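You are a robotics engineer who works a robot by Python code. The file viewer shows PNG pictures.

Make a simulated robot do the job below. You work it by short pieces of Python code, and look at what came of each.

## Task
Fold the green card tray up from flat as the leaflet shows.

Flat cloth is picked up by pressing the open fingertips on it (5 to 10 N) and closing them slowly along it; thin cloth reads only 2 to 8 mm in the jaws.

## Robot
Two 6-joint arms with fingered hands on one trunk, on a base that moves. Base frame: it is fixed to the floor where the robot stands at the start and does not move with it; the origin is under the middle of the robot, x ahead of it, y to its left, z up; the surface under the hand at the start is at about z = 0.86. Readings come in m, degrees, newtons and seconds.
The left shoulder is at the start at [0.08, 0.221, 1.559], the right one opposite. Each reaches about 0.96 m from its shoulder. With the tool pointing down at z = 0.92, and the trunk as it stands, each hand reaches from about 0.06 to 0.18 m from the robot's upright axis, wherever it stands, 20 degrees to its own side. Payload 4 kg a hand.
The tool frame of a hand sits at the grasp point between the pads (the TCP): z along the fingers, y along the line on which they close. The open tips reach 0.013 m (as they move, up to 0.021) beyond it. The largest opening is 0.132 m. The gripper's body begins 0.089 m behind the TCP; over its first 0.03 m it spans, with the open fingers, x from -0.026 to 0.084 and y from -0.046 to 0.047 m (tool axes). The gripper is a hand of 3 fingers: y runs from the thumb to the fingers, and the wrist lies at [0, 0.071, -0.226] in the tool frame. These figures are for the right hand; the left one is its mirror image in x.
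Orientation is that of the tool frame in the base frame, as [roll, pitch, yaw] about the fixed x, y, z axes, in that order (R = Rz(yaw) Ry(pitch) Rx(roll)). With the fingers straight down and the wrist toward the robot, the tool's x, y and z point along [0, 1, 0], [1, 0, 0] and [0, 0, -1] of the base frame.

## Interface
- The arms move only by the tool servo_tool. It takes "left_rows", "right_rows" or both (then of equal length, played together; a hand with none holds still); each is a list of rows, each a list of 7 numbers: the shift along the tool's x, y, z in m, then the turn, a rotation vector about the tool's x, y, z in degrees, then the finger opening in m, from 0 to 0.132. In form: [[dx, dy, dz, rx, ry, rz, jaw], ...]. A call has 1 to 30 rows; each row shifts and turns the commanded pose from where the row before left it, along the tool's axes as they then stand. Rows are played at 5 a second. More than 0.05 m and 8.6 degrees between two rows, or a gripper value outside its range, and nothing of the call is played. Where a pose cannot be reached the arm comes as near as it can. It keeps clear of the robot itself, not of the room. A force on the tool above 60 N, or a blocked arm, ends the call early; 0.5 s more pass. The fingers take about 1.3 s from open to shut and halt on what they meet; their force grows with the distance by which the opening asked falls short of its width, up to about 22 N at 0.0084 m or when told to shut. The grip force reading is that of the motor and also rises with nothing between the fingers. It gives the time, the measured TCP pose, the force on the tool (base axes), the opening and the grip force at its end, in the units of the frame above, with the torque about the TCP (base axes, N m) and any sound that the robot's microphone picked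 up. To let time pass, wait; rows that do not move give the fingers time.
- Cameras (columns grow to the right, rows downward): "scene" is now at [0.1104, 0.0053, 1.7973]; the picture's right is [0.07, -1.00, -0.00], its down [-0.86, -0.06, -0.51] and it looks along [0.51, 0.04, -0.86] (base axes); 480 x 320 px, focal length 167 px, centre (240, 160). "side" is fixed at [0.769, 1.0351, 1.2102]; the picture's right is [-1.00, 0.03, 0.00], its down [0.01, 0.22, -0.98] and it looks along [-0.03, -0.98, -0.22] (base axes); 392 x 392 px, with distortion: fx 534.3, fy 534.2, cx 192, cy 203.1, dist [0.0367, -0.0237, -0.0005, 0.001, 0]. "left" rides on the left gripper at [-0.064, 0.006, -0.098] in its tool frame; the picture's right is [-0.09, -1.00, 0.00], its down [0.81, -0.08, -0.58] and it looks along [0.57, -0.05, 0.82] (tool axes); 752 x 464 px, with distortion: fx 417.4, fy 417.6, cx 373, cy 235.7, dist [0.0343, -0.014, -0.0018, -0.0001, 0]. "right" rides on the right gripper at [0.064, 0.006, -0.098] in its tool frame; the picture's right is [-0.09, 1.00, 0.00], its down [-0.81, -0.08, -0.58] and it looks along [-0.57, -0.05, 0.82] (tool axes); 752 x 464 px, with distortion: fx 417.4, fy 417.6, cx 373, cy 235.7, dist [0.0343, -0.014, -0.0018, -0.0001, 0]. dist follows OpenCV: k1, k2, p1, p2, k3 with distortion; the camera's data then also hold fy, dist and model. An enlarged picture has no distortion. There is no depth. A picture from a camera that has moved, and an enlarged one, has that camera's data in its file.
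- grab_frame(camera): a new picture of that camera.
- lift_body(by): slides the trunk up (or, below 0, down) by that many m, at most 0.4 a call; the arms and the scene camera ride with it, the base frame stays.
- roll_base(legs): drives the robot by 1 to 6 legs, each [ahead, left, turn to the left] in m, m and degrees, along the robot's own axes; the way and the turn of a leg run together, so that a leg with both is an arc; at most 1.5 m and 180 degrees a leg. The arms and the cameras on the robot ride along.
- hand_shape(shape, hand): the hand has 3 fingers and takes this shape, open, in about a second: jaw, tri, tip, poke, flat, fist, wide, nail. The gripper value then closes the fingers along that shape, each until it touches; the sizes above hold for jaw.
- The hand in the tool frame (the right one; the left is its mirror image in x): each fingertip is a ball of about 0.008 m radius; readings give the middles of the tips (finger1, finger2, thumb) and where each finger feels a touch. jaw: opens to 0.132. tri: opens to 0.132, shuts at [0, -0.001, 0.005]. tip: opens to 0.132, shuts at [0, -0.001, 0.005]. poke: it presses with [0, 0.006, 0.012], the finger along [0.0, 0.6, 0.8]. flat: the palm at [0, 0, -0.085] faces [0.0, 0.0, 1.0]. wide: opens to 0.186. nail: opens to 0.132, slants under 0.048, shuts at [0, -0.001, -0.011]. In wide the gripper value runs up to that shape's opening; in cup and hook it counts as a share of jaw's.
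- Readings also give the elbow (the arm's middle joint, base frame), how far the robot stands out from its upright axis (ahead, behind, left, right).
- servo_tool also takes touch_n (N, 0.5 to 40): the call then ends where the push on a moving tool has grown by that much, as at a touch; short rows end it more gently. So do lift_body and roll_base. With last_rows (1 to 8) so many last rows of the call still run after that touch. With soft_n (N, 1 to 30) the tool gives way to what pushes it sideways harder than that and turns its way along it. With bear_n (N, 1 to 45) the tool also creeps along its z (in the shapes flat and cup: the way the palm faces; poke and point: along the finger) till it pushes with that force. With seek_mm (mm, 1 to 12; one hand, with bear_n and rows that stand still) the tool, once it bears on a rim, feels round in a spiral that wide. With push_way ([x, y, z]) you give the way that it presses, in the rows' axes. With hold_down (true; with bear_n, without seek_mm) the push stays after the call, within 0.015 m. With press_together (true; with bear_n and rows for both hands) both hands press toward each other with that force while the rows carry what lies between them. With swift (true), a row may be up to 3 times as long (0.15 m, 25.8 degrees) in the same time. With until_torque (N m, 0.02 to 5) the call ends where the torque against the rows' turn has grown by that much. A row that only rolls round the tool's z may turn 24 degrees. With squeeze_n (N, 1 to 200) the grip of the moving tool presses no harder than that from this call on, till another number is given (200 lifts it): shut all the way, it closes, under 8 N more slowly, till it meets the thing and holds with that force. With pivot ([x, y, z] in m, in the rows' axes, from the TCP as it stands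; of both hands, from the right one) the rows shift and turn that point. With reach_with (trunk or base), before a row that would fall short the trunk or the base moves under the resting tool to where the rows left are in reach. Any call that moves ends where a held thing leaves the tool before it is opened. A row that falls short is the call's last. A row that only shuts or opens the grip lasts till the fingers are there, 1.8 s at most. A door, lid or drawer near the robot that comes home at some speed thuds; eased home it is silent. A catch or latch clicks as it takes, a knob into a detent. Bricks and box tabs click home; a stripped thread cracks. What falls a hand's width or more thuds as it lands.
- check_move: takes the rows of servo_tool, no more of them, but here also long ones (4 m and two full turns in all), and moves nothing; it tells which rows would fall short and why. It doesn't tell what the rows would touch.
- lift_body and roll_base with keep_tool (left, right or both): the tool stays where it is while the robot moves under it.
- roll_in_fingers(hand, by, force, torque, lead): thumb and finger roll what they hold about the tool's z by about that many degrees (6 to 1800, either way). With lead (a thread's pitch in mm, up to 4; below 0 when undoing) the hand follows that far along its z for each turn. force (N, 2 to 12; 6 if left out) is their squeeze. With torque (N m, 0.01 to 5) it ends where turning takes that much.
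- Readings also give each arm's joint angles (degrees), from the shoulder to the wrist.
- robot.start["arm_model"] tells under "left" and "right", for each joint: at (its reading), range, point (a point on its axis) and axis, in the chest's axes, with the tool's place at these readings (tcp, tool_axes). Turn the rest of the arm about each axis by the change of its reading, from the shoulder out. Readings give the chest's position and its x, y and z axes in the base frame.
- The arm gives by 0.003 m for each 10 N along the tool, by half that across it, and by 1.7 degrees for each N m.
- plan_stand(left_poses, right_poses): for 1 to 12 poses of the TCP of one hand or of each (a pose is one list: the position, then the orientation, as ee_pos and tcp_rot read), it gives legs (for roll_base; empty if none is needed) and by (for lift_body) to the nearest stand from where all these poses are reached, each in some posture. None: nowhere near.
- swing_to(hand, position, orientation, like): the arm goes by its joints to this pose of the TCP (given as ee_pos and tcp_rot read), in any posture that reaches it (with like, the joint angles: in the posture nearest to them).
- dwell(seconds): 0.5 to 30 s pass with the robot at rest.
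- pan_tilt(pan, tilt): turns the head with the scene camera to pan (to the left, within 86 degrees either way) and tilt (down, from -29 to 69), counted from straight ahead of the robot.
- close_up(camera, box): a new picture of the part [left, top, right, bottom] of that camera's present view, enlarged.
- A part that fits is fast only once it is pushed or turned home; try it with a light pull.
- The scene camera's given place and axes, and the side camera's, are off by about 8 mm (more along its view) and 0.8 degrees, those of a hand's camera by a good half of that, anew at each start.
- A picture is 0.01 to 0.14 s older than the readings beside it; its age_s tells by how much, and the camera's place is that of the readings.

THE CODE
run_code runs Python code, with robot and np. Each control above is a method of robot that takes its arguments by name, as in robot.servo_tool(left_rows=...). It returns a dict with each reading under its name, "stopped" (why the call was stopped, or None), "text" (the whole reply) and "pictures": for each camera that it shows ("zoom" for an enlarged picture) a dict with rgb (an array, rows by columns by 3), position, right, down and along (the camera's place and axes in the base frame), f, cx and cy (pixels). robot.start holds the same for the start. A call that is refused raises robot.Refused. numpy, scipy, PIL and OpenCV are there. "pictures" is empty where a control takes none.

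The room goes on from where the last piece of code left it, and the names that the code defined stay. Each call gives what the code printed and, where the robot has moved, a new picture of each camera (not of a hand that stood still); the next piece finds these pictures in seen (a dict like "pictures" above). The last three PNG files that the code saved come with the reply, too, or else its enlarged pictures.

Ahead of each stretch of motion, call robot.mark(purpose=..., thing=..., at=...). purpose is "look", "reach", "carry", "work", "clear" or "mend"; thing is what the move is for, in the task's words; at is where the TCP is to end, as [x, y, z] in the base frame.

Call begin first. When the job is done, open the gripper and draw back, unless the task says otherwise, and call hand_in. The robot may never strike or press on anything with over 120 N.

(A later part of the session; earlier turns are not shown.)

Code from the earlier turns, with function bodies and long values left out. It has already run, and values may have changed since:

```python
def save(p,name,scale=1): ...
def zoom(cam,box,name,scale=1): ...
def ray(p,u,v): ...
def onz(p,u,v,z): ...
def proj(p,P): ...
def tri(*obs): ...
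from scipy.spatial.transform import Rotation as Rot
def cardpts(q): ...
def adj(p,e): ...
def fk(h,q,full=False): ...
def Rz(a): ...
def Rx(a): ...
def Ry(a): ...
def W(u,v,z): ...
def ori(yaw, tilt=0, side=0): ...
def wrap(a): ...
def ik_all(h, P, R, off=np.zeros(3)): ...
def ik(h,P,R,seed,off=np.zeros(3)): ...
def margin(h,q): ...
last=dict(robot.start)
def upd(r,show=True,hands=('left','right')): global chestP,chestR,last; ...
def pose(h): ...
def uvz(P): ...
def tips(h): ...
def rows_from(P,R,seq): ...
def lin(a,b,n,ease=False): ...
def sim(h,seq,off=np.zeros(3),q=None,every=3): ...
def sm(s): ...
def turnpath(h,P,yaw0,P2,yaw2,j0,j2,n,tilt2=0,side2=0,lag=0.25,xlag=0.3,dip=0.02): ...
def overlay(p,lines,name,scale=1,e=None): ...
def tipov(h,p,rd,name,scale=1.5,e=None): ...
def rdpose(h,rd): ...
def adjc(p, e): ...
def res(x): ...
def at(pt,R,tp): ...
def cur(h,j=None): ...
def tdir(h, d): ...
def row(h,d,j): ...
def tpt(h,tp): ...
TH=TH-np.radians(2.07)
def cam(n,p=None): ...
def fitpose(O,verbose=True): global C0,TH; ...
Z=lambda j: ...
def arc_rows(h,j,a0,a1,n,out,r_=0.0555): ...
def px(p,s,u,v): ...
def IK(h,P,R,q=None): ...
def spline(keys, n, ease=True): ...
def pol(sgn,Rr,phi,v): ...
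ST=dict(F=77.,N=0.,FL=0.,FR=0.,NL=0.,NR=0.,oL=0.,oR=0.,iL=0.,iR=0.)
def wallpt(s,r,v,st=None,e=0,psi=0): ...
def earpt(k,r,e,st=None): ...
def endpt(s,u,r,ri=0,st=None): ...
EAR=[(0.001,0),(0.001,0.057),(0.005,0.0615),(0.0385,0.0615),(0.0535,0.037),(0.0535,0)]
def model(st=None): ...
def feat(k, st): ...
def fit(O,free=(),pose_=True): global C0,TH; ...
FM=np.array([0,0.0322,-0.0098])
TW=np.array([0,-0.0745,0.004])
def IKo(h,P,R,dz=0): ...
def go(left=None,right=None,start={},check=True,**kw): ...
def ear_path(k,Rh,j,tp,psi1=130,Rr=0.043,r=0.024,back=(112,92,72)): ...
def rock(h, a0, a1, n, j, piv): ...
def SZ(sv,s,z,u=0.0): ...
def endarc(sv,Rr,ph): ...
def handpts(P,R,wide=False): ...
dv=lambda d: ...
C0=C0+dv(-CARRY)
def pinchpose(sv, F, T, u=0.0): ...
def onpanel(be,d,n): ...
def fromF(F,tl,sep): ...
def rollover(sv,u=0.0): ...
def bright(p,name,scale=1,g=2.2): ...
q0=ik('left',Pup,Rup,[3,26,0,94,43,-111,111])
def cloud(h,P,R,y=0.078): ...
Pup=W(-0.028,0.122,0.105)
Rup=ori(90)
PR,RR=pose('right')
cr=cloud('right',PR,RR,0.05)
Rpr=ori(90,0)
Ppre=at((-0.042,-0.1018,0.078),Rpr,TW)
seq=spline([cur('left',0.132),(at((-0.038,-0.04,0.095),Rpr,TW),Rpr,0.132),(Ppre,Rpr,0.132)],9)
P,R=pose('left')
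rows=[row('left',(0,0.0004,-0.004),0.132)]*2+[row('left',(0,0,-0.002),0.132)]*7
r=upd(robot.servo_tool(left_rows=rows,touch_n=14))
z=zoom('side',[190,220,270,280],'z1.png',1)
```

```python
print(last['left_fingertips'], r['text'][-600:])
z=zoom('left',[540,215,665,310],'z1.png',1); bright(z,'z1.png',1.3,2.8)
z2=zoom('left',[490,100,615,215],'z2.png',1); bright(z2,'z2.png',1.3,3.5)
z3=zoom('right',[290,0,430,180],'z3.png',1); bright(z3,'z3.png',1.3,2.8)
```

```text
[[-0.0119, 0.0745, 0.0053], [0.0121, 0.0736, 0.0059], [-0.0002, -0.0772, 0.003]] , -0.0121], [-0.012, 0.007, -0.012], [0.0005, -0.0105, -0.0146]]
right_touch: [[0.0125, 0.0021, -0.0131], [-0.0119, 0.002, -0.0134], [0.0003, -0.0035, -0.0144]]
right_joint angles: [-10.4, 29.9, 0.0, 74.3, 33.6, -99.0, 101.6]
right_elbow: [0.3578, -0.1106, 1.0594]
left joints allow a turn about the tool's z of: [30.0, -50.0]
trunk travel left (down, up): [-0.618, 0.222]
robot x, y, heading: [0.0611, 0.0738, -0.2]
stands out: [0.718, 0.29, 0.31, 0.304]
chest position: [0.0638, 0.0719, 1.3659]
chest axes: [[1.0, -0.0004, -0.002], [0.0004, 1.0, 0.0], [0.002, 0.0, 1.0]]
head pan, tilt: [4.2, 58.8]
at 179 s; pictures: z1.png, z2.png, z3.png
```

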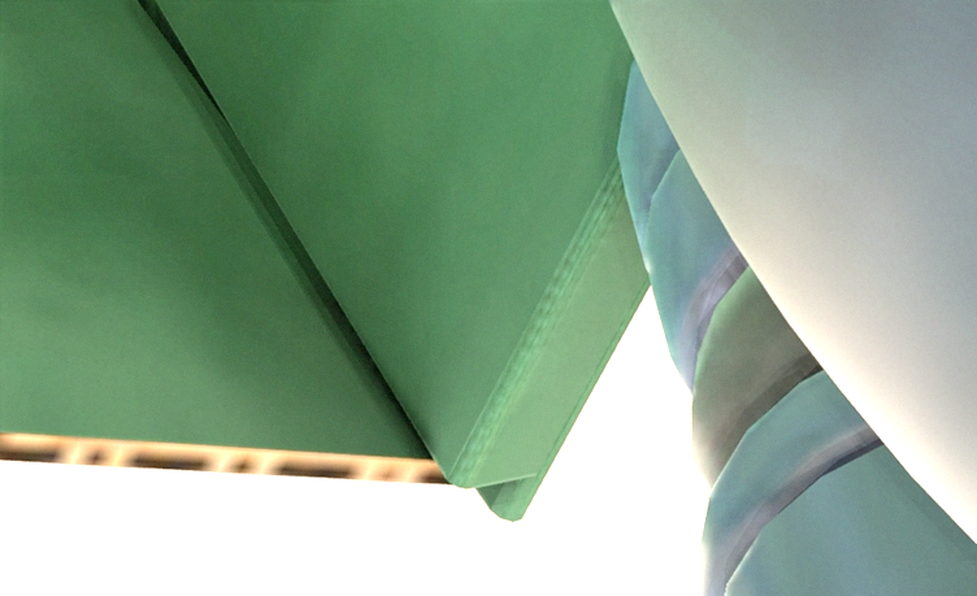

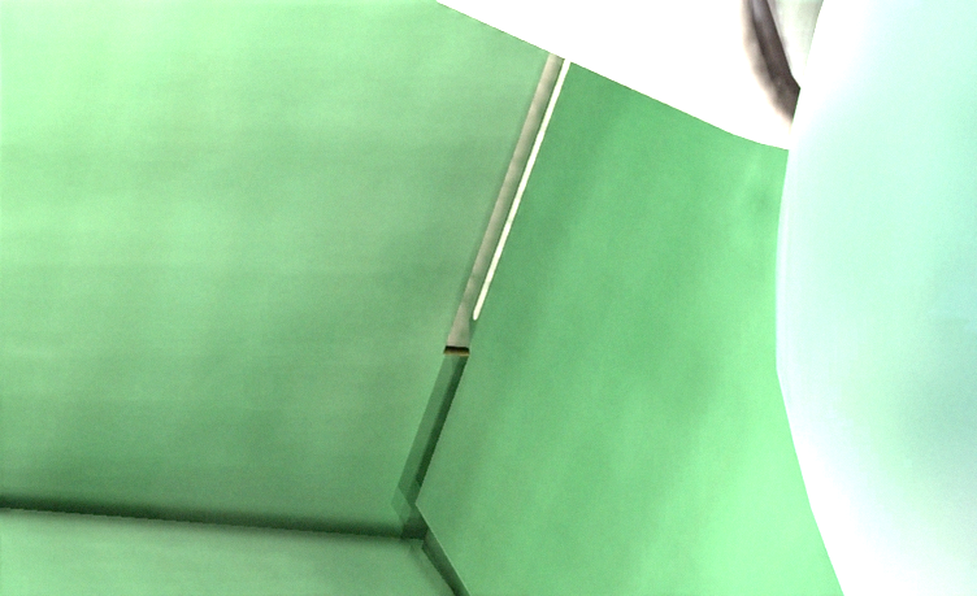

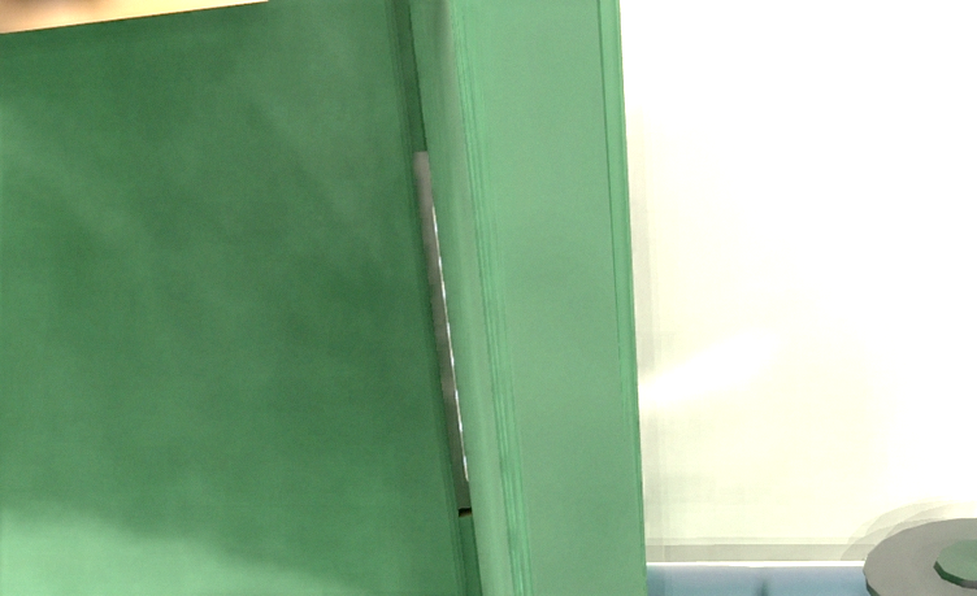

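```python
P,R=pose('left')
robot.mark(purpose='work',thing='top of the right inner wall (press the tabs home)',at=[float(x) for x in P+np.array([0,0.004,-0.003])])
r=upd(robot.servo_tool(right_rows=[Z(0.0)]*2,squeeze_n=8))
rows=[row('left',(0,0.0022,0.0),0.132)]*2+[row('left',(0,0.0005,-0.0015),0.132)]*3
r=upd(robot.servo_tool(left_rows=rows))
print(tips('left'),tips('right'),last['left_fingertips'])
z2=zoom('left',[490,100,615,215],'z2.png',1); bright(z2,'z2.png',1.3,3.5)
z=zoom('left',[540,215,665,310],'z1.png',1); bright(z,'z1.png',1.3,2.8)
```

```text
t 179.8 stopped None
  left uvz [-0.0395 -0.0287  0.0674] F [-0.3 -0.6 11.6] M [-0.92 -0.08  0.01] w 0.1316 g 0.1 q [-16.8, 22.8, 0.0, 93.3, 38.2, -95.1, 123.2]
  right uvz [ 0.0084 -0.1059  0.0119] F [ 0.8 -2.   0.8] M [ 0.08 -0.01 -0.01] w 0.006 g 8.4 q [-10.3, 29.9, 0.0, 74.3, 33.6, -99.0, 101.6]
  > left_mean force: [0.33, -0.66, 11.53]
  > left_touch: [-, -, [-0.0003, -0.0743, 0.0098]]
  > right_mean force: [1.4, -1.25, 1.59]
  > right_touch: [[0.0116, 0.0018, -0.0125], [-0.0126, 0.0005, -0.0139], [0.0, -0.0053, -0.0118]]
  > right joints allow a turn about the tool's z of: [50.0, -30.0]
t 181.5 stopped None
  left uvz [-0.0403 -0.0231  0.0645] F [ 0.3 -5.3 13.9] M [-1.14 -0.09 -0.07] w 0.1305 g 0.0 q [-16.0, 22.3, 0.0, 93.4, 38.9, -95.0, 122.3]
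  right uvz [ 0.0078 -0.1049  0.013 ] F [0.4 1.8 1.4] M [-0.02  0.   -0.01] w 0.006 g 7.9 q [-10.5, 29.9, 0.0, 74.2, 33.6, -98.9, 101.6]
  > left_touch: [-, -, [-0.0005, -0.0771, 0.0089]]
  > right_touch: [[0.0113, 0.0012, -0.0126], [-0.0119, 0.0011, -0.0127], [0.0004, -0.0051, -0.0122]]
  > left joints allow a turn about the tool's z of: [30.0, -50.0]
  > heard: click, click
[[-0.0283  0.0511  0.0559]
 [-0.0523  0.0501  0.0552]
 [-0.0399 -0.1013  0.0661]] [[ 0.019  -0.111   0.027 ]
 [-0.004  -0.1104  0.0271]
 [ 0.0079 -0.0915  0.0244]] [[-0.0119, 0.0745, 0.0053], [0.0121, 0.0736, 0.0059], [-0.0004, -0.0782, 0.002]]
at 181 s; pictures: scene, left, side, z2.png, z1.png
```

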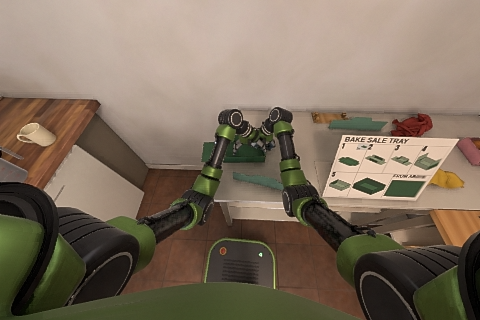

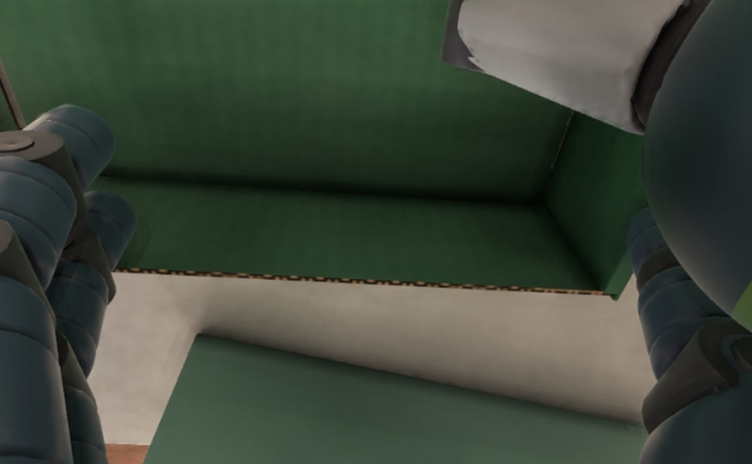

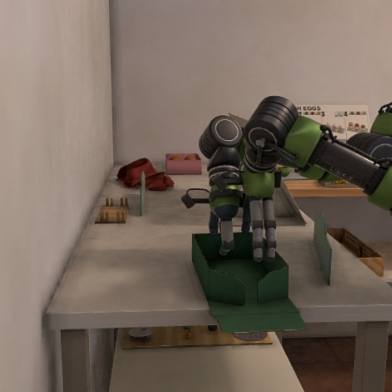

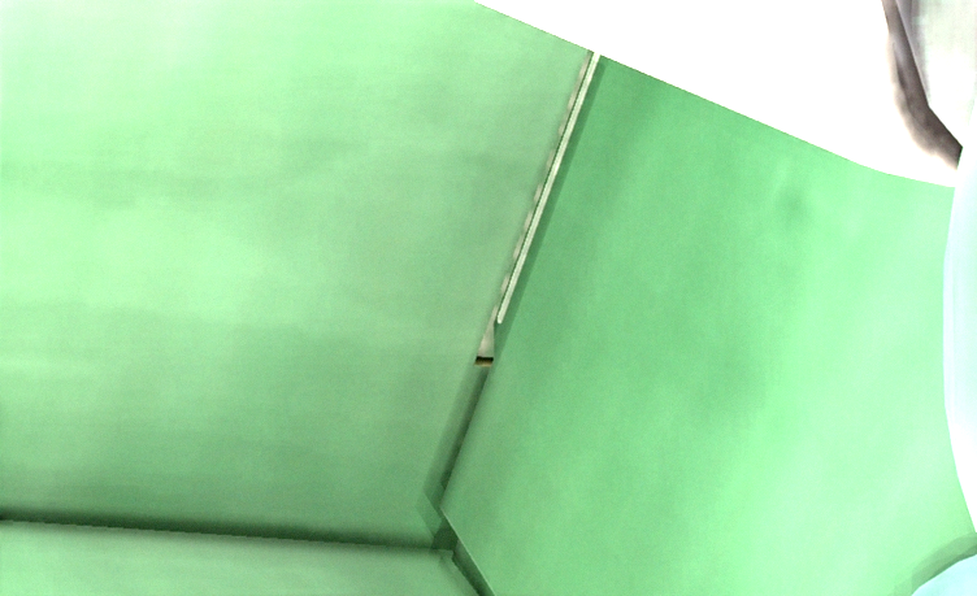

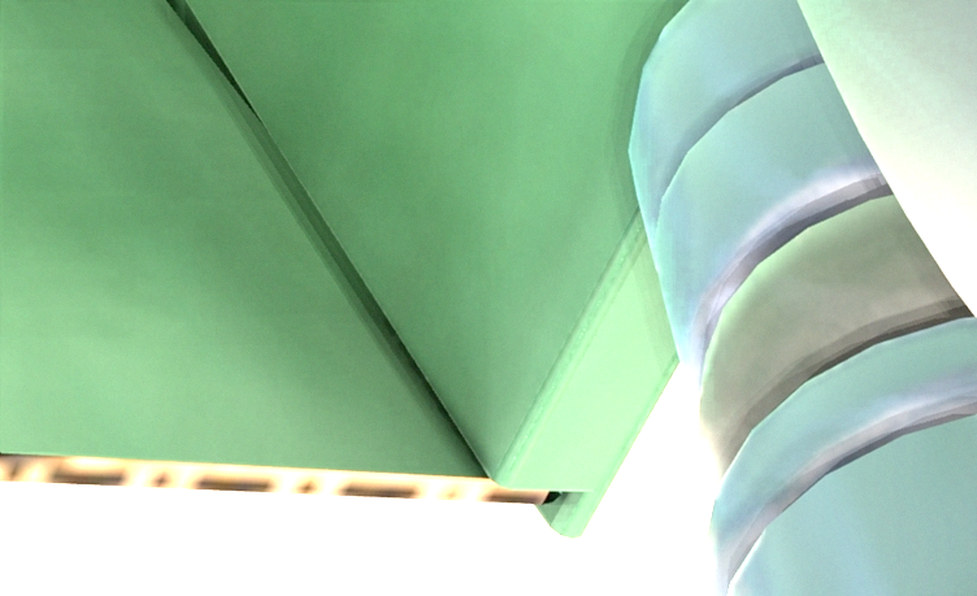

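```python
def hookpose(s,z,tl,u=0.003,j=0.048):
    R_=ori(90,tl); return (at(SZ(1,s,z,u),R_,FM),R_,j)
def arcpose(Rr,ph,tl,u=0.003):
    return hookpose(0.003+Rr*np.cos(np.radians(ph)),0.001+Rr*np.sin(np.radians(ph)),tl,u)
for U in (0.0,0.008):
    print('U',U)
    K=[hookpose(0.137,0.02,26,U),hookpose(0.133,-0.012,26,U),hookpose(0.11,-0.011,26,U),arcpose(0.10,10,25,U),arcpose(0.092,22,24,U),arcpose(0.088,40,24,U),arcpose(0.086,60,27,U),arcpose(0.085,78,29,U),arcpose(0.085,91,30,U)]
    K+=[pinchpose(1,F,T,U) for F,T in rollover(1)]
    K+=[pinchpose(1,(0.0152,0.030),(-0.0425,0.035),U),pinchpose(1,(0.010,0.0215),(-0.009,0.022),U)]
    q=np.array(last['left_joint angles'])
    for P_,R_,j in K:
        q=ik('left',P_,R_,q); print(uvz(P_),round(j,3),q.round(),round(margin('left',q),1))
print([ (k,uvz(W(*earpt(k,*EAR[3],ST))),uvz(W(*earpt(k,*EAR[4],ST)))) for k in ('FL','NL')])
```

```text
U 0.0
[-0.      0.2075  0.0253] 0.048 [  19.   23.    0.   76.   68. -106.   93.] 8.6
[-0.      0.2035 -0.0067] 0.048 [  19.   23.    0.   71.   66. -104.   89.] 11.0
[-0.      0.1805 -0.0057] 0.048 [  17.   22.    0.   73.   66. -102.   90.] 13.0
[0.     0.1719 0.0231] 0.048 [  15.   22.    0.   78.   66. -103.   96.] 12.0
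[0.     0.1586 0.0396] 0.048 [  14.   22.    0.   82.   66. -103.   99.] 12.1
[0.     0.1407 0.0617] 0.048 [  12.   22.    0.   85.   66. -103.  103.] 12.4
[0.     0.1166 0.0814] 0.048 [  10.   22.    0.   87.   69. -101.  106.] 13.9
[0.     0.0915 0.0912] 0.048 [  8.  22.   0.  87.  71. -99. 108.] 16.2
[-0.      0.0724  0.0936] 0.048 [  6.  22.   0.  87.  71. -97. 109.] 18.1
[-0.      0.0726  0.091 ] 0.042 [  6.  22.   0.  87.  71. -97. 108.] 18.3
[0.     0.0683 0.0906] 0.042 [  6.  22.   0.  86.  72. -96. 108.] 18.9
[-0.      0.065   0.0889] 0.041 [  6.  22.   0.  86.  73. -95. 107.] 19.5
[-0.      0.063   0.0868] 0.039 [  6.  22.   0.  85.  74. -95. 106.] 20.0
[-0.      0.0638  0.0833] 0.033 [  6.  22.   0.  85.  74. -95. 106.] 20.0
[-0.      0.0663  0.0796] 0.024 [  6.  22.   0.  84.  74. -95. 105.] 19.9
[-0.      0.0701  0.0755] 0.015 [  6.  22.   0.  85.  71. -96. 106.] 19.2
[-0.      0.0732  0.0724] 0.008 [  4.  22.   0.  86.  66. -97. 107.] 18.4
[-0.      0.0747  0.0705] 0.005 [  3.  22.   0.  87.  62. -97. 109.] 17.6
[-0.      0.0787  0.0681] 0.009 [  2.  23.   0.  88.  56. -99. 110.] 16.2
[0.     0.0823 0.0663] 0.017 [   1.   23.    0.   89.   54. -100.  111.] 15.4
[0.     0.0856 0.0641] 0.025 [   0.   23.    0.   89.   51. -100.  111.] 14.8
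[-0.      0.0877  0.0608] 0.032 [   1.   23.    0.   88.   53. -100.  110.] 15.3
[0.     0.0883 0.0568] 0.038 [  2.  23.   0.  87.  56. -99. 108.] 16.2
[-0.      0.0877  0.0526] 0.041 [  3.  22.   0.  86.  59. -98. 107.] 17.1
[-0.      0.0871  0.0488] 0.042 [  3.  22.   0.  86.  59. -98. 106.] 17.5
[-0.      0.0892  0.0205] 0.042 [ -2.  23.   0.  85.  44. -97. 107.] 17.8
[-0.      0.1043  0.0107] 0.003 [ -2.  23.   0.  84.  39. -98. 107.] 17.0
U 0.008
[0.008  0.2075 0.0253] 0.048 [  19.   25.    0.   74.   67. -106.   93.] 9.1
[ 0.008   0.2035 -0.0067] 0.048 [  19.   25.    0.   69.   66. -104.   88.] 11.5
[ 0.008   0.1805 -0.0057] 0.048 [  16.   24.    0.   70.   66. -102.   90.] 13.5
[0.008  0.1719 0.0231] 0.048 [  15.   23.    0.   76.   66. -103.   95.] 12.4
[0.008  0.1586 0.0396] 0.048 [  13.   23.    0.   80.   66. -103.   98.] 12.5
[0.008  0.1407 0.0617] 0.048 [  11.   23.    0.   83.   66. -102.  103.] 12.7
[0.008  0.1166 0.0814] 0.048 [  10.   24.    0.   85.   69. -101.  106.] 14.2
[0.008  0.0915 0.0912] 0.048 [  8.  24.   0.  85.  71. -99. 107.] 16.5
[0.008  0.0724 0.0936] 0.048 [  6.  24.   0.  85.  71. -97. 108.] 18.4
[0.008  0.0726 0.091 ] 0.042 [  6.  23.   0.  85.  71. -96. 107.] 18.5
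[0.008  0.0683 0.0906] 0.042 [  6.  23.   0.  85.  72. -96. 107.] 19.2
[0.008  0.065  0.0889] 0.041 [  6.  23.   0.  84.  73. -95. 106.] 19.7
[0.008  0.063  0.0868] 0.039 [  6.  23.   0.  83.  74. -95. 106.] 20.2
[0.008  0.0638 0.0833] 0.033 [  6.  23.   0.  83.  74. -95. 105.] 20.2
[0.008  0.0663 0.0796] 0.024 [  6.  23.   0.  83.  74. -95. 105.] 20.1
[0.008  0.0701 0.0755] 0.015 [  6.  23.   0.  83.  70. -96. 105.] 19.5
[0.008  0.0732 0.0724] 0.008 [  4.  23.   0.  84.  66. -96. 107.] 18.6
[0.008  0.0747 0.0705] 0.005 [  3.  24.   0.  86.  62. -97. 108.] 17.9
[0.008  0.0787 0.0681] 0.009 [  2.  24.   0.  87.  56. -98. 110.] 16.6
[0.008  0.0823 0.0663] 0.017 [  1.  24.   0.  87.  54. -99. 110.] 15.8
[0.008  0.0856 0.0641] 0.025 [   0.   25.    0.   87.   51. -100.  110.] 15.2
[0.008  0.0877 0.0608] 0.032 [  1.  24.   0.  87.  53. -99. 109.] 15.6
[0.008  0.0883 0.0568] 0.038 [  2.  24.   0.  85.  56. -98. 108.] 16.6
[0.008  0.0877 0.0526] 0.041 [  3.  23.   0.  84.  59. -98. 106.] 17.4
[0.008  0.0871 0.0488] 0.042 [  3.  23.   0.  84.  59. -97. 106.] 17.8
[0.008  0.0892 0.0205] 0.042 [ -2.  24.   0.  83.  44. -97. 107.] 18.2
[0.008  0.1043 0.0107] 0.003 [ -2.  24.   0.  82.  39. -98. 106.] 17.5
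[('FL', array([0.0135, 0.1332, 0.0364]), array([0.0341, 0.1214, 0.0526])), ('NL', array([-0.0111,  0.1273,  0.0369]), array([-0.0331,  0.1179,  0.0529]))]
at 181 s; pictures: none, as the robot has not moved
```

```python
kL=[cur('left',0.132),(W(-0.038,-0.012,0.092),ori(90,0),0.132),(W(-0.02,0.08,0.102),ori(90,8),0.09),(W(0.0,0.175,0.066),ori(90,21),0.05),hookpose(0.139,0.018,26)]
sL=spline(kL,17)
PR,RR=pose('right')
Rh=ori(-90,-3.5)
Phold=at((0.002,0.001,0.018),Rh,(0,-0.075,0.004))
print(uvz(Phold))
kR=[(PR,RR,0.0),(W(0.008,-0.104,0.022),ori(-90,-6),0.03),(W(0.007,-0.101,0.034),ori(-90,-5),0.055),(W(0.004,-0.086,0.037),ori(-90,-4),0.105),(W(0.002,-0.0745,0.034),Rh,0.132),(Phold,Rh,0.132)]
sR=[(PR,RR,0.0)]*3+spline(kR,14)
print([round(s[2],3) for s in sR]); print([uvz(s[0]).round(3).tolist() for s in sL])
robot.mark(purpose='reach',thing='left end wall of the tray (right hand: tray floor, to hold it)',at=[float(x) for x in sL[-1][0]])
r=go(left=sL,right=sR)
print(tips('left'),tips('right'))
bright(seen['right'] if not r['pictures'] else r['pictures'].get('right',seen['right']),'b_r.png',1.3,2)
z=zoom('side',[170,200,330,350],'z1.png',1); bright(z,'z1.png',2,1.8)
```

```text
[ 0.002  -0.0736  0.0266]
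[0.0, 0.0, 0.0, 0.009, 0.02, 0.031, 0.04, 0.048, 0.06, 0.076, 0.094, 0.108, 0.122, 0.131, 0.132, 0.132, 0.132]
[[-0.04, -0.02, 0.076], [-0.039, -0.016, 0.088], [-0.037, -0.008, 0.093], [-0.035, 0.005, 0.096], [-0.031, 0.022, 0.099], [-0.027, 0.044, 0.101], [-0.023, 0.066, 0.102], [-0.019, 0.087, 0.102], [-0.014, 0.107, 0.098], [-0.009, 0.127, 0.092], [-0.005, 0.146, 0.083], [-0.002, 0.162, 0.074], [0.0, 0.176, 0.065], [0.001, 0.188, 0.055], [0.002, 0.197, 0.043], [0.003, 0.204, 0.032], [0.003, 0.209, 0.023]]
t 185.5 stopped None
  left uvz [0.0029 0.2141 0.0243] F [ 0.3  0.1 -0.1] M [ 0.01 -0.01  0.05] w 0.0484 g 0.1 q [19.4, 23.5, 0.0, 77.4, 65.7, -107.2, 94.1]
  right uvz [ 0.0019 -0.0731  0.0259] F [-0.2 -0.8 -0.4] M [0.01 0.04 0.  ] w 0.1307 g 0.0 q [-12.4, 29.4, 0.0, 76.8, 36.7, -98.9, 104.9]
  > left joints allow a turn about the tool's z of: [10.0, -80.0]
  > right joints allow a turn about the tool's z of: [70.0, -30.0]
[[ 0.0143  0.2474  0.0207]
 [-0.0093  0.2474  0.0206]
 [ 0.0026  0.1888  0.0484]] [[ 0.0144 -0.1476  0.0251]
 [-0.0108 -0.1467  0.0255]
 [ 0.0024  0.0014  0.0171]]
at 185 s; pictures: scene, right, left, side, b_r.png, z1.png
```

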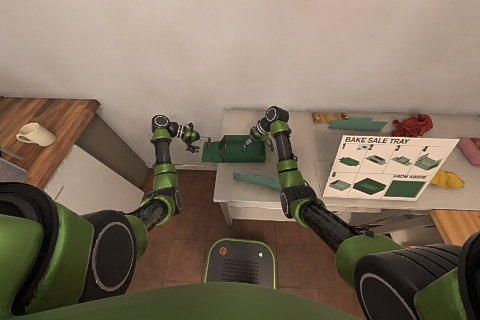

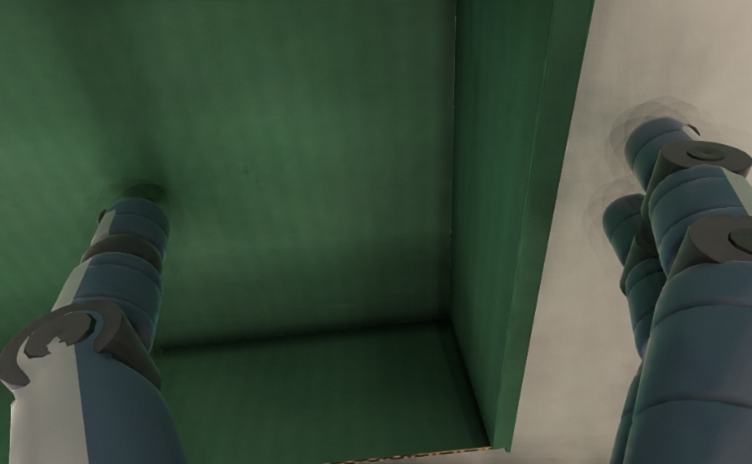

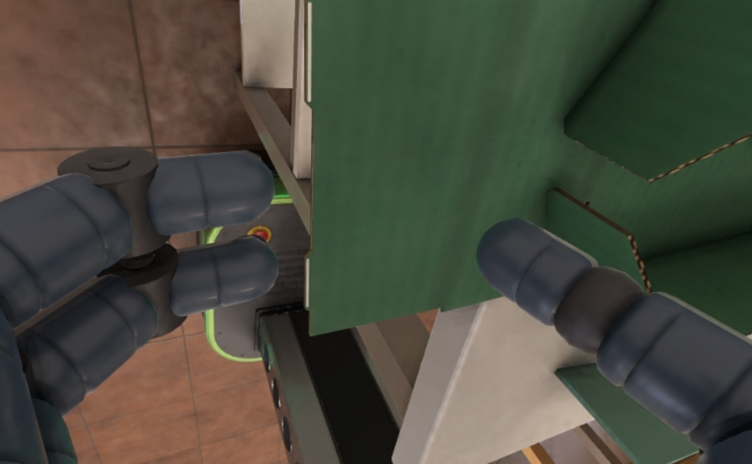

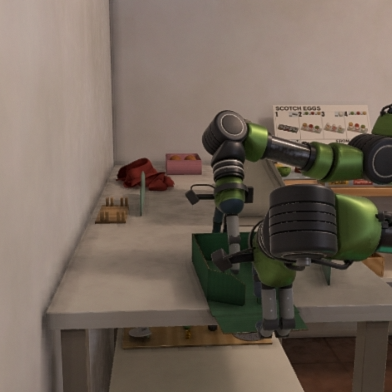

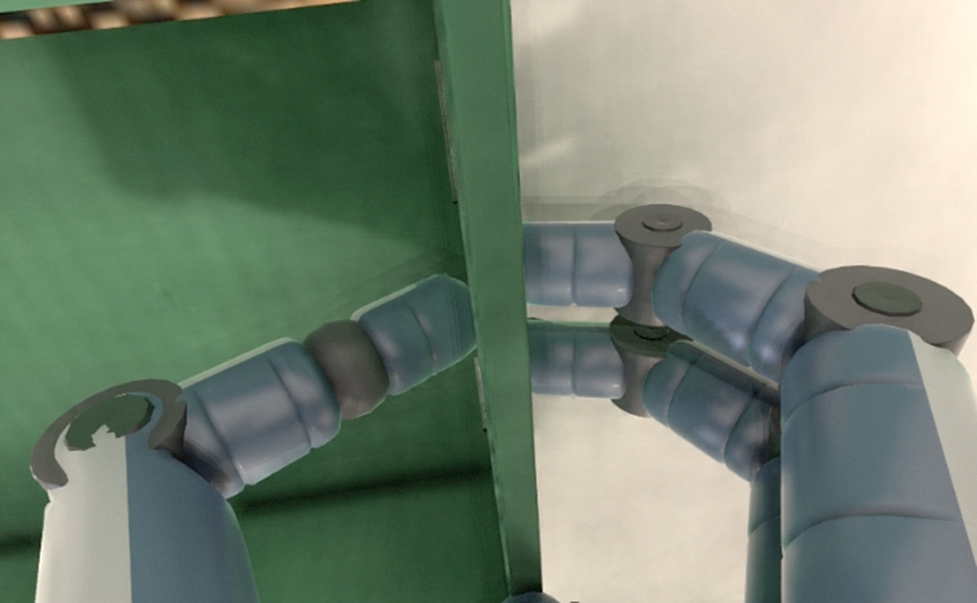

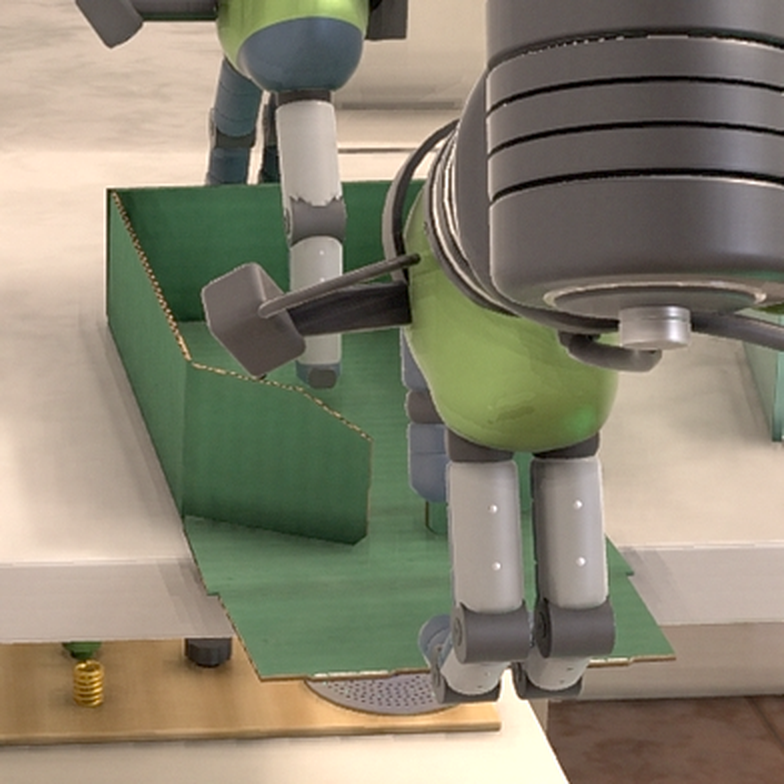

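```python
P,R=pose('right')
robot.mark(purpose='work',thing='tray floor (hold it down)',at=[float(x) for x in P+np.array([0,0,-0.01])])
r=upd(robot.servo_tool(right_rows=[row('right',(0,0,-0.006),0.132)]+[Z(0.132)]*5,bear_n=14,hold_down=True,squeeze_n=200))
print(tips('right'))
pl_=robot.grab_frame(camera='left')['pictures']['left']
ST.update(oR=90,iR=180)
overlay(cam('left',pl_),model(),'o1.png',1.5)
overlay(cam('right',r['pictures']['right']),model(),'o2.png',1.5)
```

```text
t 187.2 stopped None
  left uvz [0.0019 0.2139 0.0252] F [ 0.1 -0.4  0.5] M [ 0.02 -0.01  0.03] w 0.0484 g 0.1 q [19.4, 23.6, 0.0, 77.2, 65.6, -107.2, 94.0]
  right uvz [ 0.0028 -0.0742  0.0145] F [-1.7 -4.  15.2] M [1.06 0.12 0.15] w 0.1313 g 0.1 q [-11.5, 29.2, 0.0, 74.9, 38.5, -97.2, 102.9]
  > left_mean force: [-0.33, -0.12, -0.04]
  > right_mean force: [-1.13, -3.44, 12.87]
  > right_still pressing with: 14
  > right_touch: [-, -, [0.0006, -0.0754, 0.0105]]
  > right joints allow a turn about the tool's z of: [70.0, -30.0]
[[ 0.0157 -0.1486  0.0114]
 [-0.0096 -0.1478  0.0117]
 [ 0.0024  0.0018  0.0083]]
Traceback (most recent call last):
  File "code94", line 8, in <module>
    overlay(cam('right',r['pictures']['right']),model(),'o2.png',1.5)
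                        ~~~~~~~~~~~~~^^^^^^^^^
KeyError: 'right'
at 187 s; pictures: scene, right, side, o1.png
```

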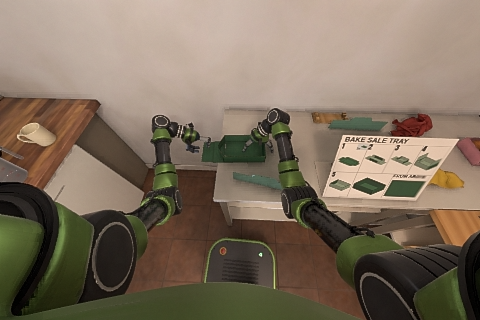

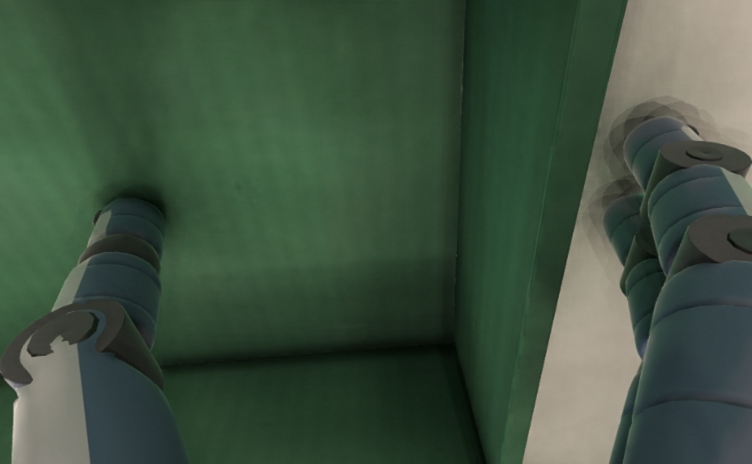

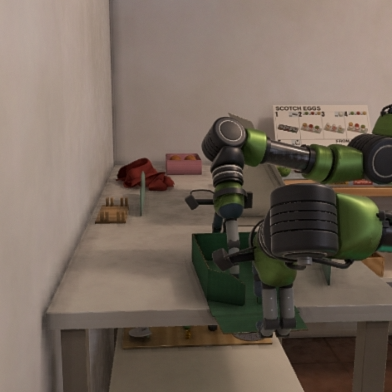

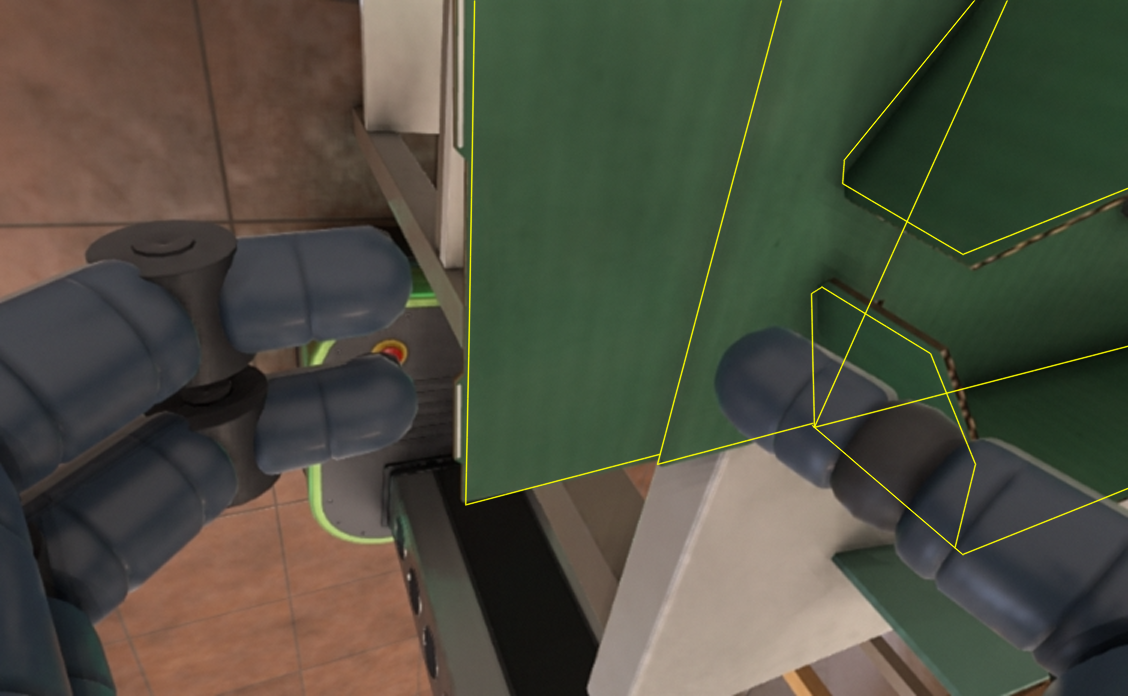

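```python
print(EAR)
k=[cur('left',0.048),hookpose(0.135,-0.001,26),hookpose(0.127,-0.012,26),hookpose(0.108,-0.010,26)]
s1=spline(k,7)
robot.mark(purpose='reach',thing='left end wall of the tray (hook under its flap)',at=[float(x) for x in s1[-1][0]])
r=go(left=s1)
print(tips('left'))
s2=spline([s1[-1],arcpose(0.102,2,26),arcpose(0.099,12,25)],7,ease=False)
robot.mark(purpose='work',thing='left end wall of the tray (fold it up)',at=[float(x) for x in s2[-1][0]])
r=go(left=s2,start={'left':s1[-1]},touch_n=4.5)
print(tips('left'))
z=zoom('side',[170,200,330,350],'z1.png',1); bright(z,'z1.png',2,1.8)
```

```text
[(0.001, 0), (0.001, 0.057), (0.005, 0.0615), (0.0385, 0.0615), (0.0535, 0.037), (0.0535, 0)]
t 189.2 stopped None
  left uvz [ 0.0039  0.18   -0.0056] F [ 0.4 -0.9  0.6] M [0.03 0.   0.03] w 0.0484 g 0.0 q [16.5, 22.4, 0.0, 73.1, 66.4, -102.2, 90.5]
  right uvz [ 0.0032 -0.0728  0.0131] F [-1.  -2.1 12. ] M [0.95 0.12 0.11] w 0.1303 g 0.0 q [-11.6, 29.2, 0.0, 74.8, 38.5, -97.1, 102.9]
  > right_still pressing with: 14
  > right_touch: [-, -, [-0.0001, -0.077, 0.0093]]
  > left joints allow a turn about the tool's z of: [20.0, -80.0]
[[ 0.0153  0.2132 -0.0101]
 [-0.0083  0.2133 -0.0105]
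 [ 0.0034  0.1555  0.0193]]
t 191.3 stopped None
  left uvz [0.0032 0.172  0.0261] F [-0.5 -1.2 -1.4] M [-0.01  0.01 -0.02] w 0.0479 g 0.0 q [15.2, 22.2, 0.0, 79.0, 66.7, -103.4, 96.1]
  right uvz [ 0.0033 -0.0727  0.0132] F [-1.2 -2.3 13.3] M [0.99 0.12 0.11] w 0.1304 g 0.1 q [-11.6, 29.2, 0.0, 74.8, 38.5, -97.1, 102.9]
  > left_touch: [[-0.0121, 0.0255, -0.0149], [0.012, 0.0267, -0.0149], -]
  > right_still pressing with: 14
  > right_touch: [-, -, [-0.0003, -0.0754, 0.0096]]
  > left joints allow a turn about the tool's z of: [20.0, -70.0]
[[ 0.015   0.2059  0.0226]
 [-0.0084  0.2054  0.0225]
 [ 0.0027  0.1472  0.0507]]
at 191 s; pictures: scene, left, side, z1.png
```

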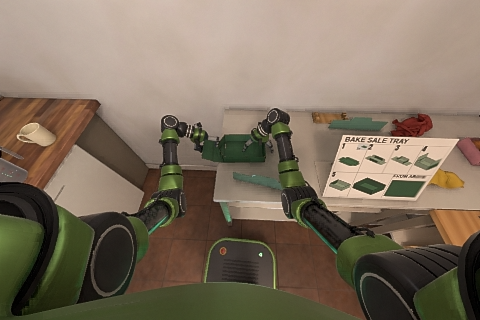

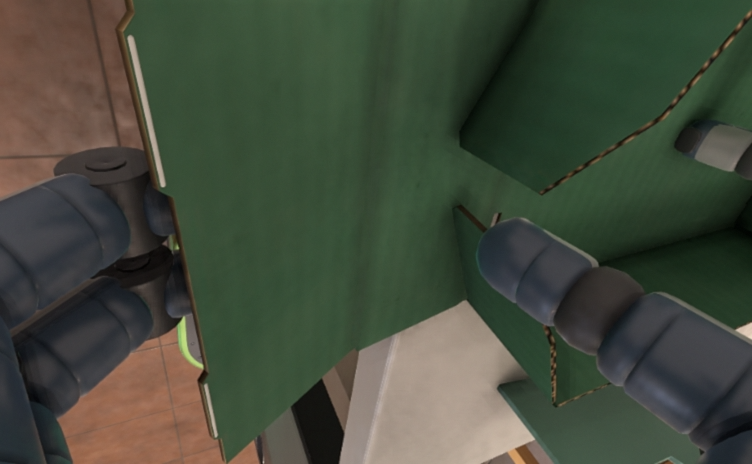

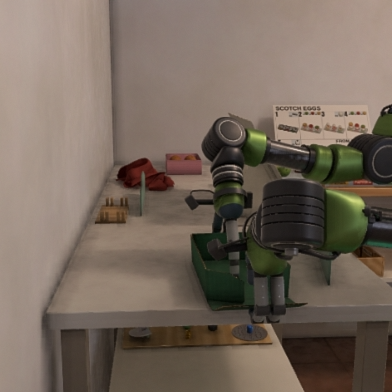

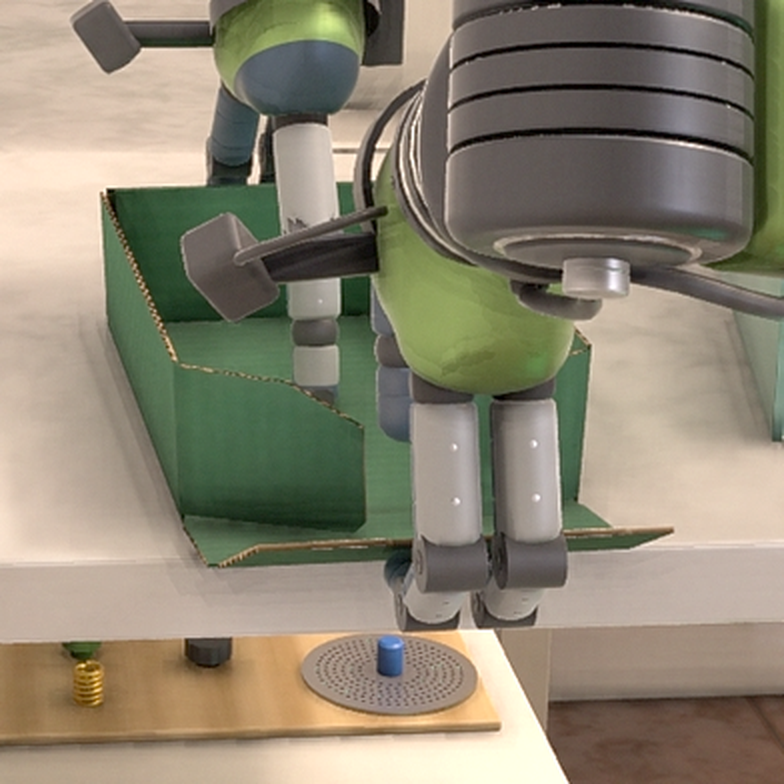

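```python
zs=z
pl_=seen['left']
C0s,THs=C0.copy(),TH
fit([('left',pl_,1,{'baseNL':(467,299),'wallNL':(556,405),'tipNL':(225,460),'crNL':(356,349),'eaFL':(542,192),'ebFL':(657,123),'ecFL':(461,146),'ecNL':(455,207)}),
     ('side',zs,2,{'wallFL':(176,361),'wallNL':(590,345),'baseFL':(182,515),'tipNL':(674,529),'tipFL':(257,548),'wallFR':(106,191),'eaFL':(363,426)})],free=('F','N','FL','NL','oL','iL'))
pr_=robot.grab_frame(camera='right')['pictures']['right']; bright(pr_,'b_r.png',1.3,2.6)
overlay(cam('left',pl_),model(),'o1.png',1.5)
overlay(cam('side',zs),model(),'o2.png',2)
```

```text
[0.6685 0.1006 0.    ] 5.38 {'F': np.float64(88.1), 'N': np.float64(89.9), 'FL': np.float64(65.1), 'NL': np.float64(68.6), 'oL': np.float64(12.3), 'iL': np.float64(13.2)} res mm [-1.3  0.6 -2.8 -2.7  1.2 -0.2  1.7 -1.3 -0.1 -1.1  0.7 -0.7  1.9 -1.3  0.1  0.3  1.2  1.   0.5  1.4  0.5  0.9  2.4  0.2  0.1  0.1  0.6  1.4 -0.7  1.1]
at 191 s; pictures: b_r.png, o1.png, o2.png
```

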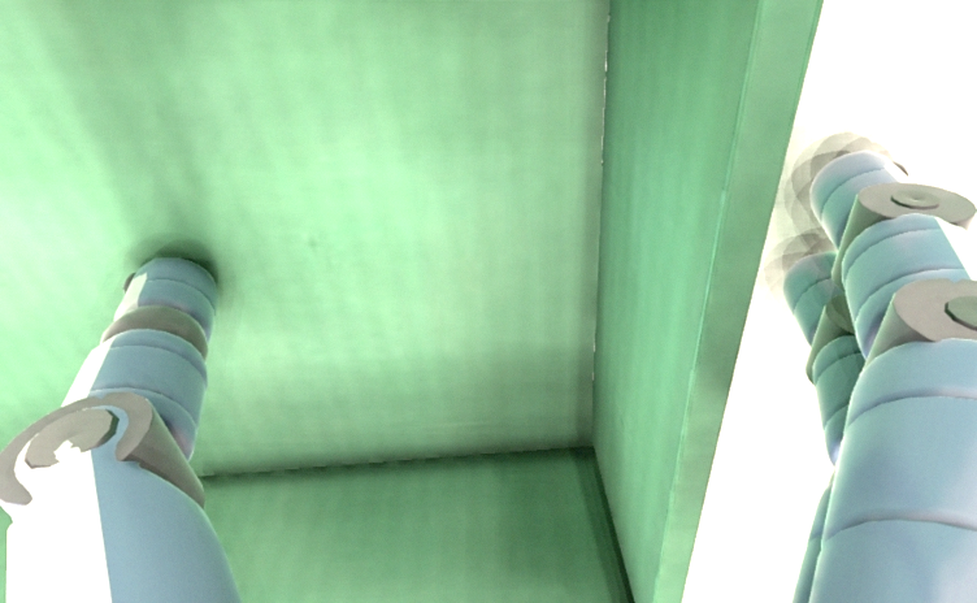

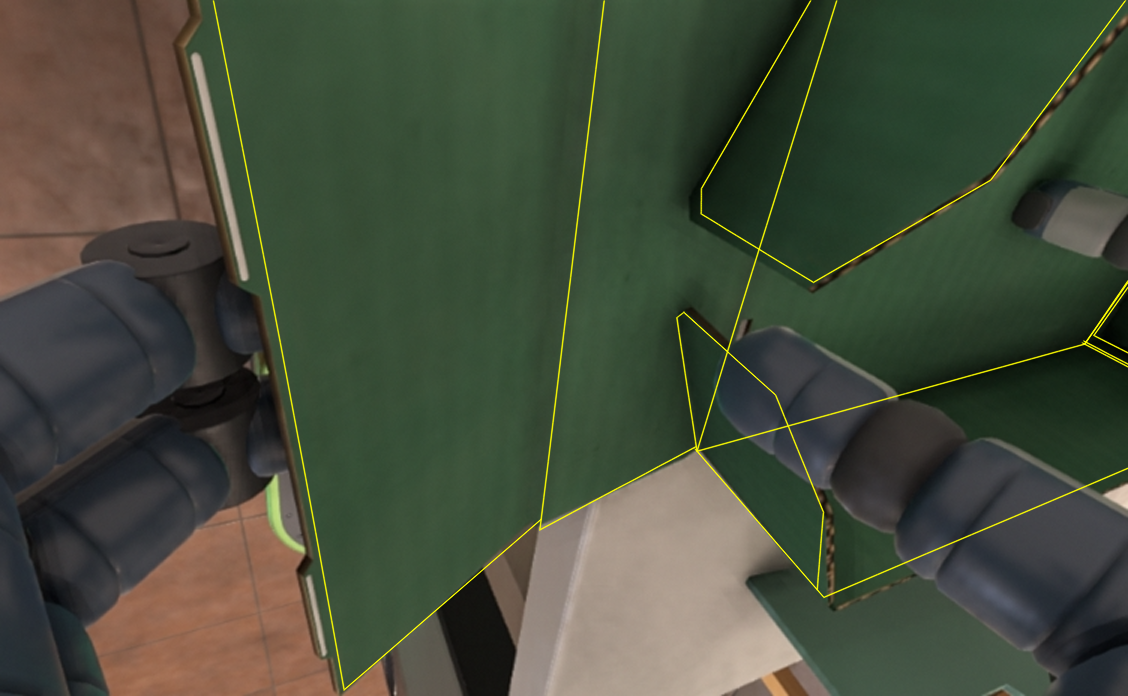

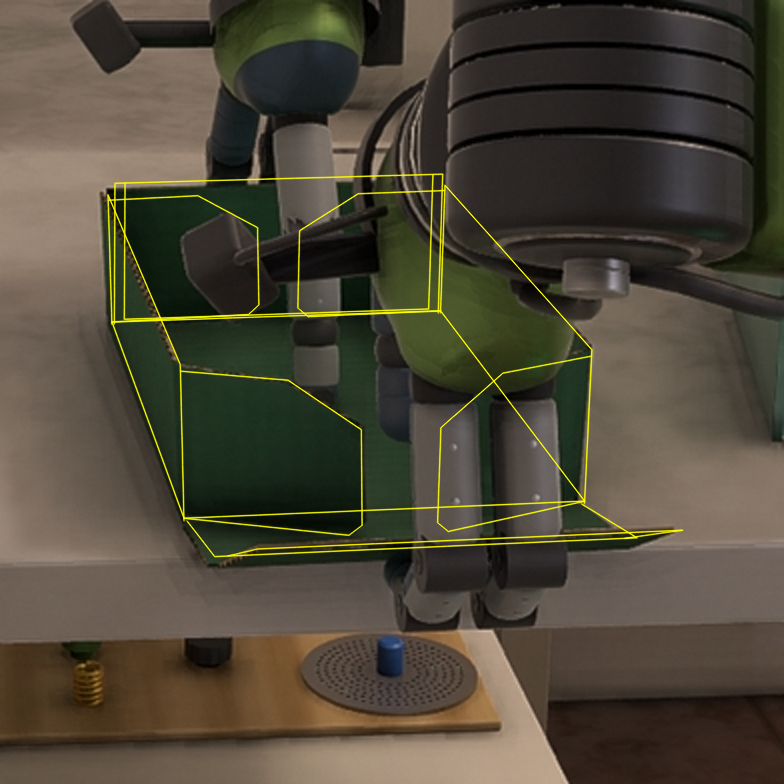

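```python
C0,TH=C0s,THs
s3=spline([s2[-1],arcpose(0.093,24,24),arcpose(0.088,40,24),arcpose(0.086,58,27)],12,ease=False)
robot.mark(purpose='work',thing='left end wall of the tray (fold it up)',at=[float(x) for x in s3[-1][0]])
r=go(left=s3,start={'left':s2[-1]},touch_n=3.5)
print(tips('left'))
z=zoom('side',[170,180,330,330],'z1.png',1); bright(z,'z1.png',2,1.8)
```

```text
t 194.9 stopped None
  left uvz [0.0029 0.1194 0.0791] F [0.1 0.3 0.3] M [ 0.02 -0.02 -0.02] w 0.0479 g 0.0 q [10.3, 22.5, 0.0, 86.6, 69.4, -101.5, 105.9]
  right uvz [ 0.0034 -0.0725  0.0131] F [-0.8 -1.4 12.6] M [0.99 0.1  0.14] w 0.1299 g 0.0 q [-11.6, 29.2, 0.0, 74.8, 38.5, -97.1, 102.9]
  > left_touch: [[-0.0109, 0.027, -0.0033], -, -]
  > right_still pressing with: 14
  > right_touch: [-, -, [-0.0008, -0.0757, 0.0099]]
  > left joints allow a turn about the tool's z of: [20.0, -60.0]
[[ 0.0146  0.1533  0.0745]
 [-0.0088  0.1528  0.0744]
 [ 0.0024  0.0954  0.1045]]
at 195 s; pictures: scene, left, side, z1.png
```

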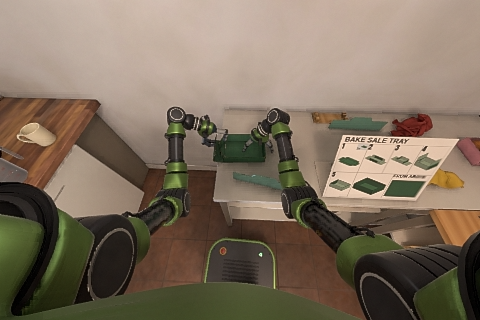

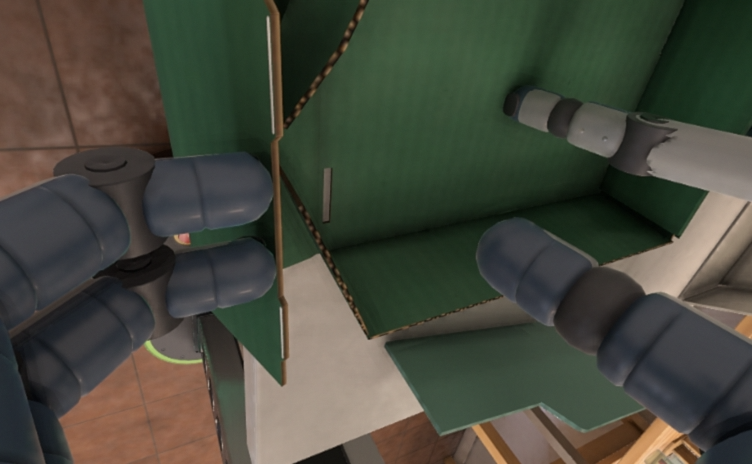

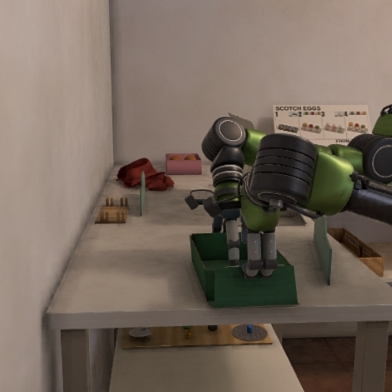

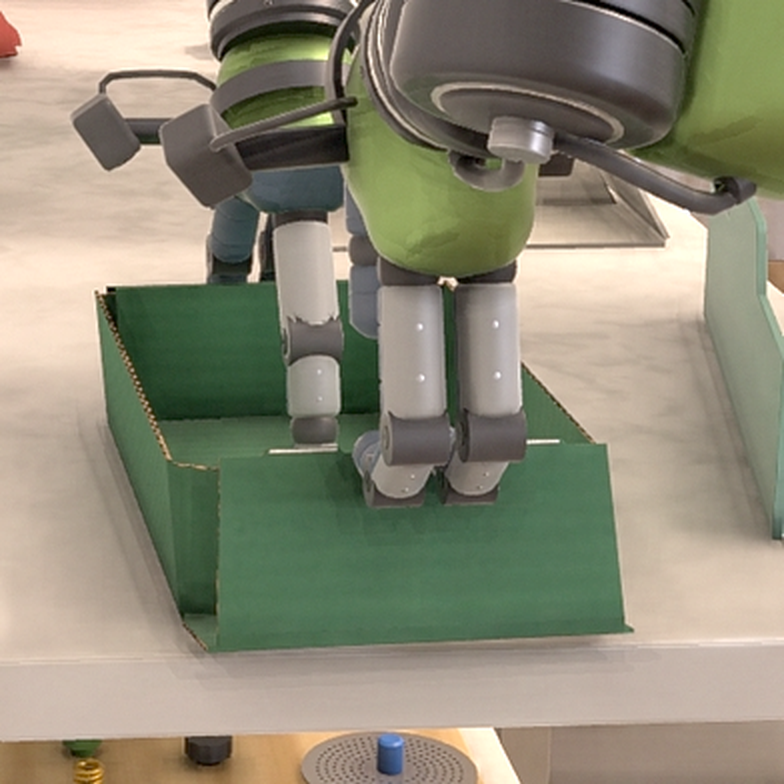

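```python
zs=z
pl_=seen['left']
bright(pl_,'b_l.png',1.5,2.2)
z2=zoom('side',[185,225,245,270],'z2.png',1); bright(z2,'z2.png',2,2.4)
pr_=robot.grab_frame(camera='right')['pictures']['right']; bright(pr_,'b_r.png',1.3,2.6)
```

```text
at 195 s; pictures: b_l.png, z2.png, b_r.png
```

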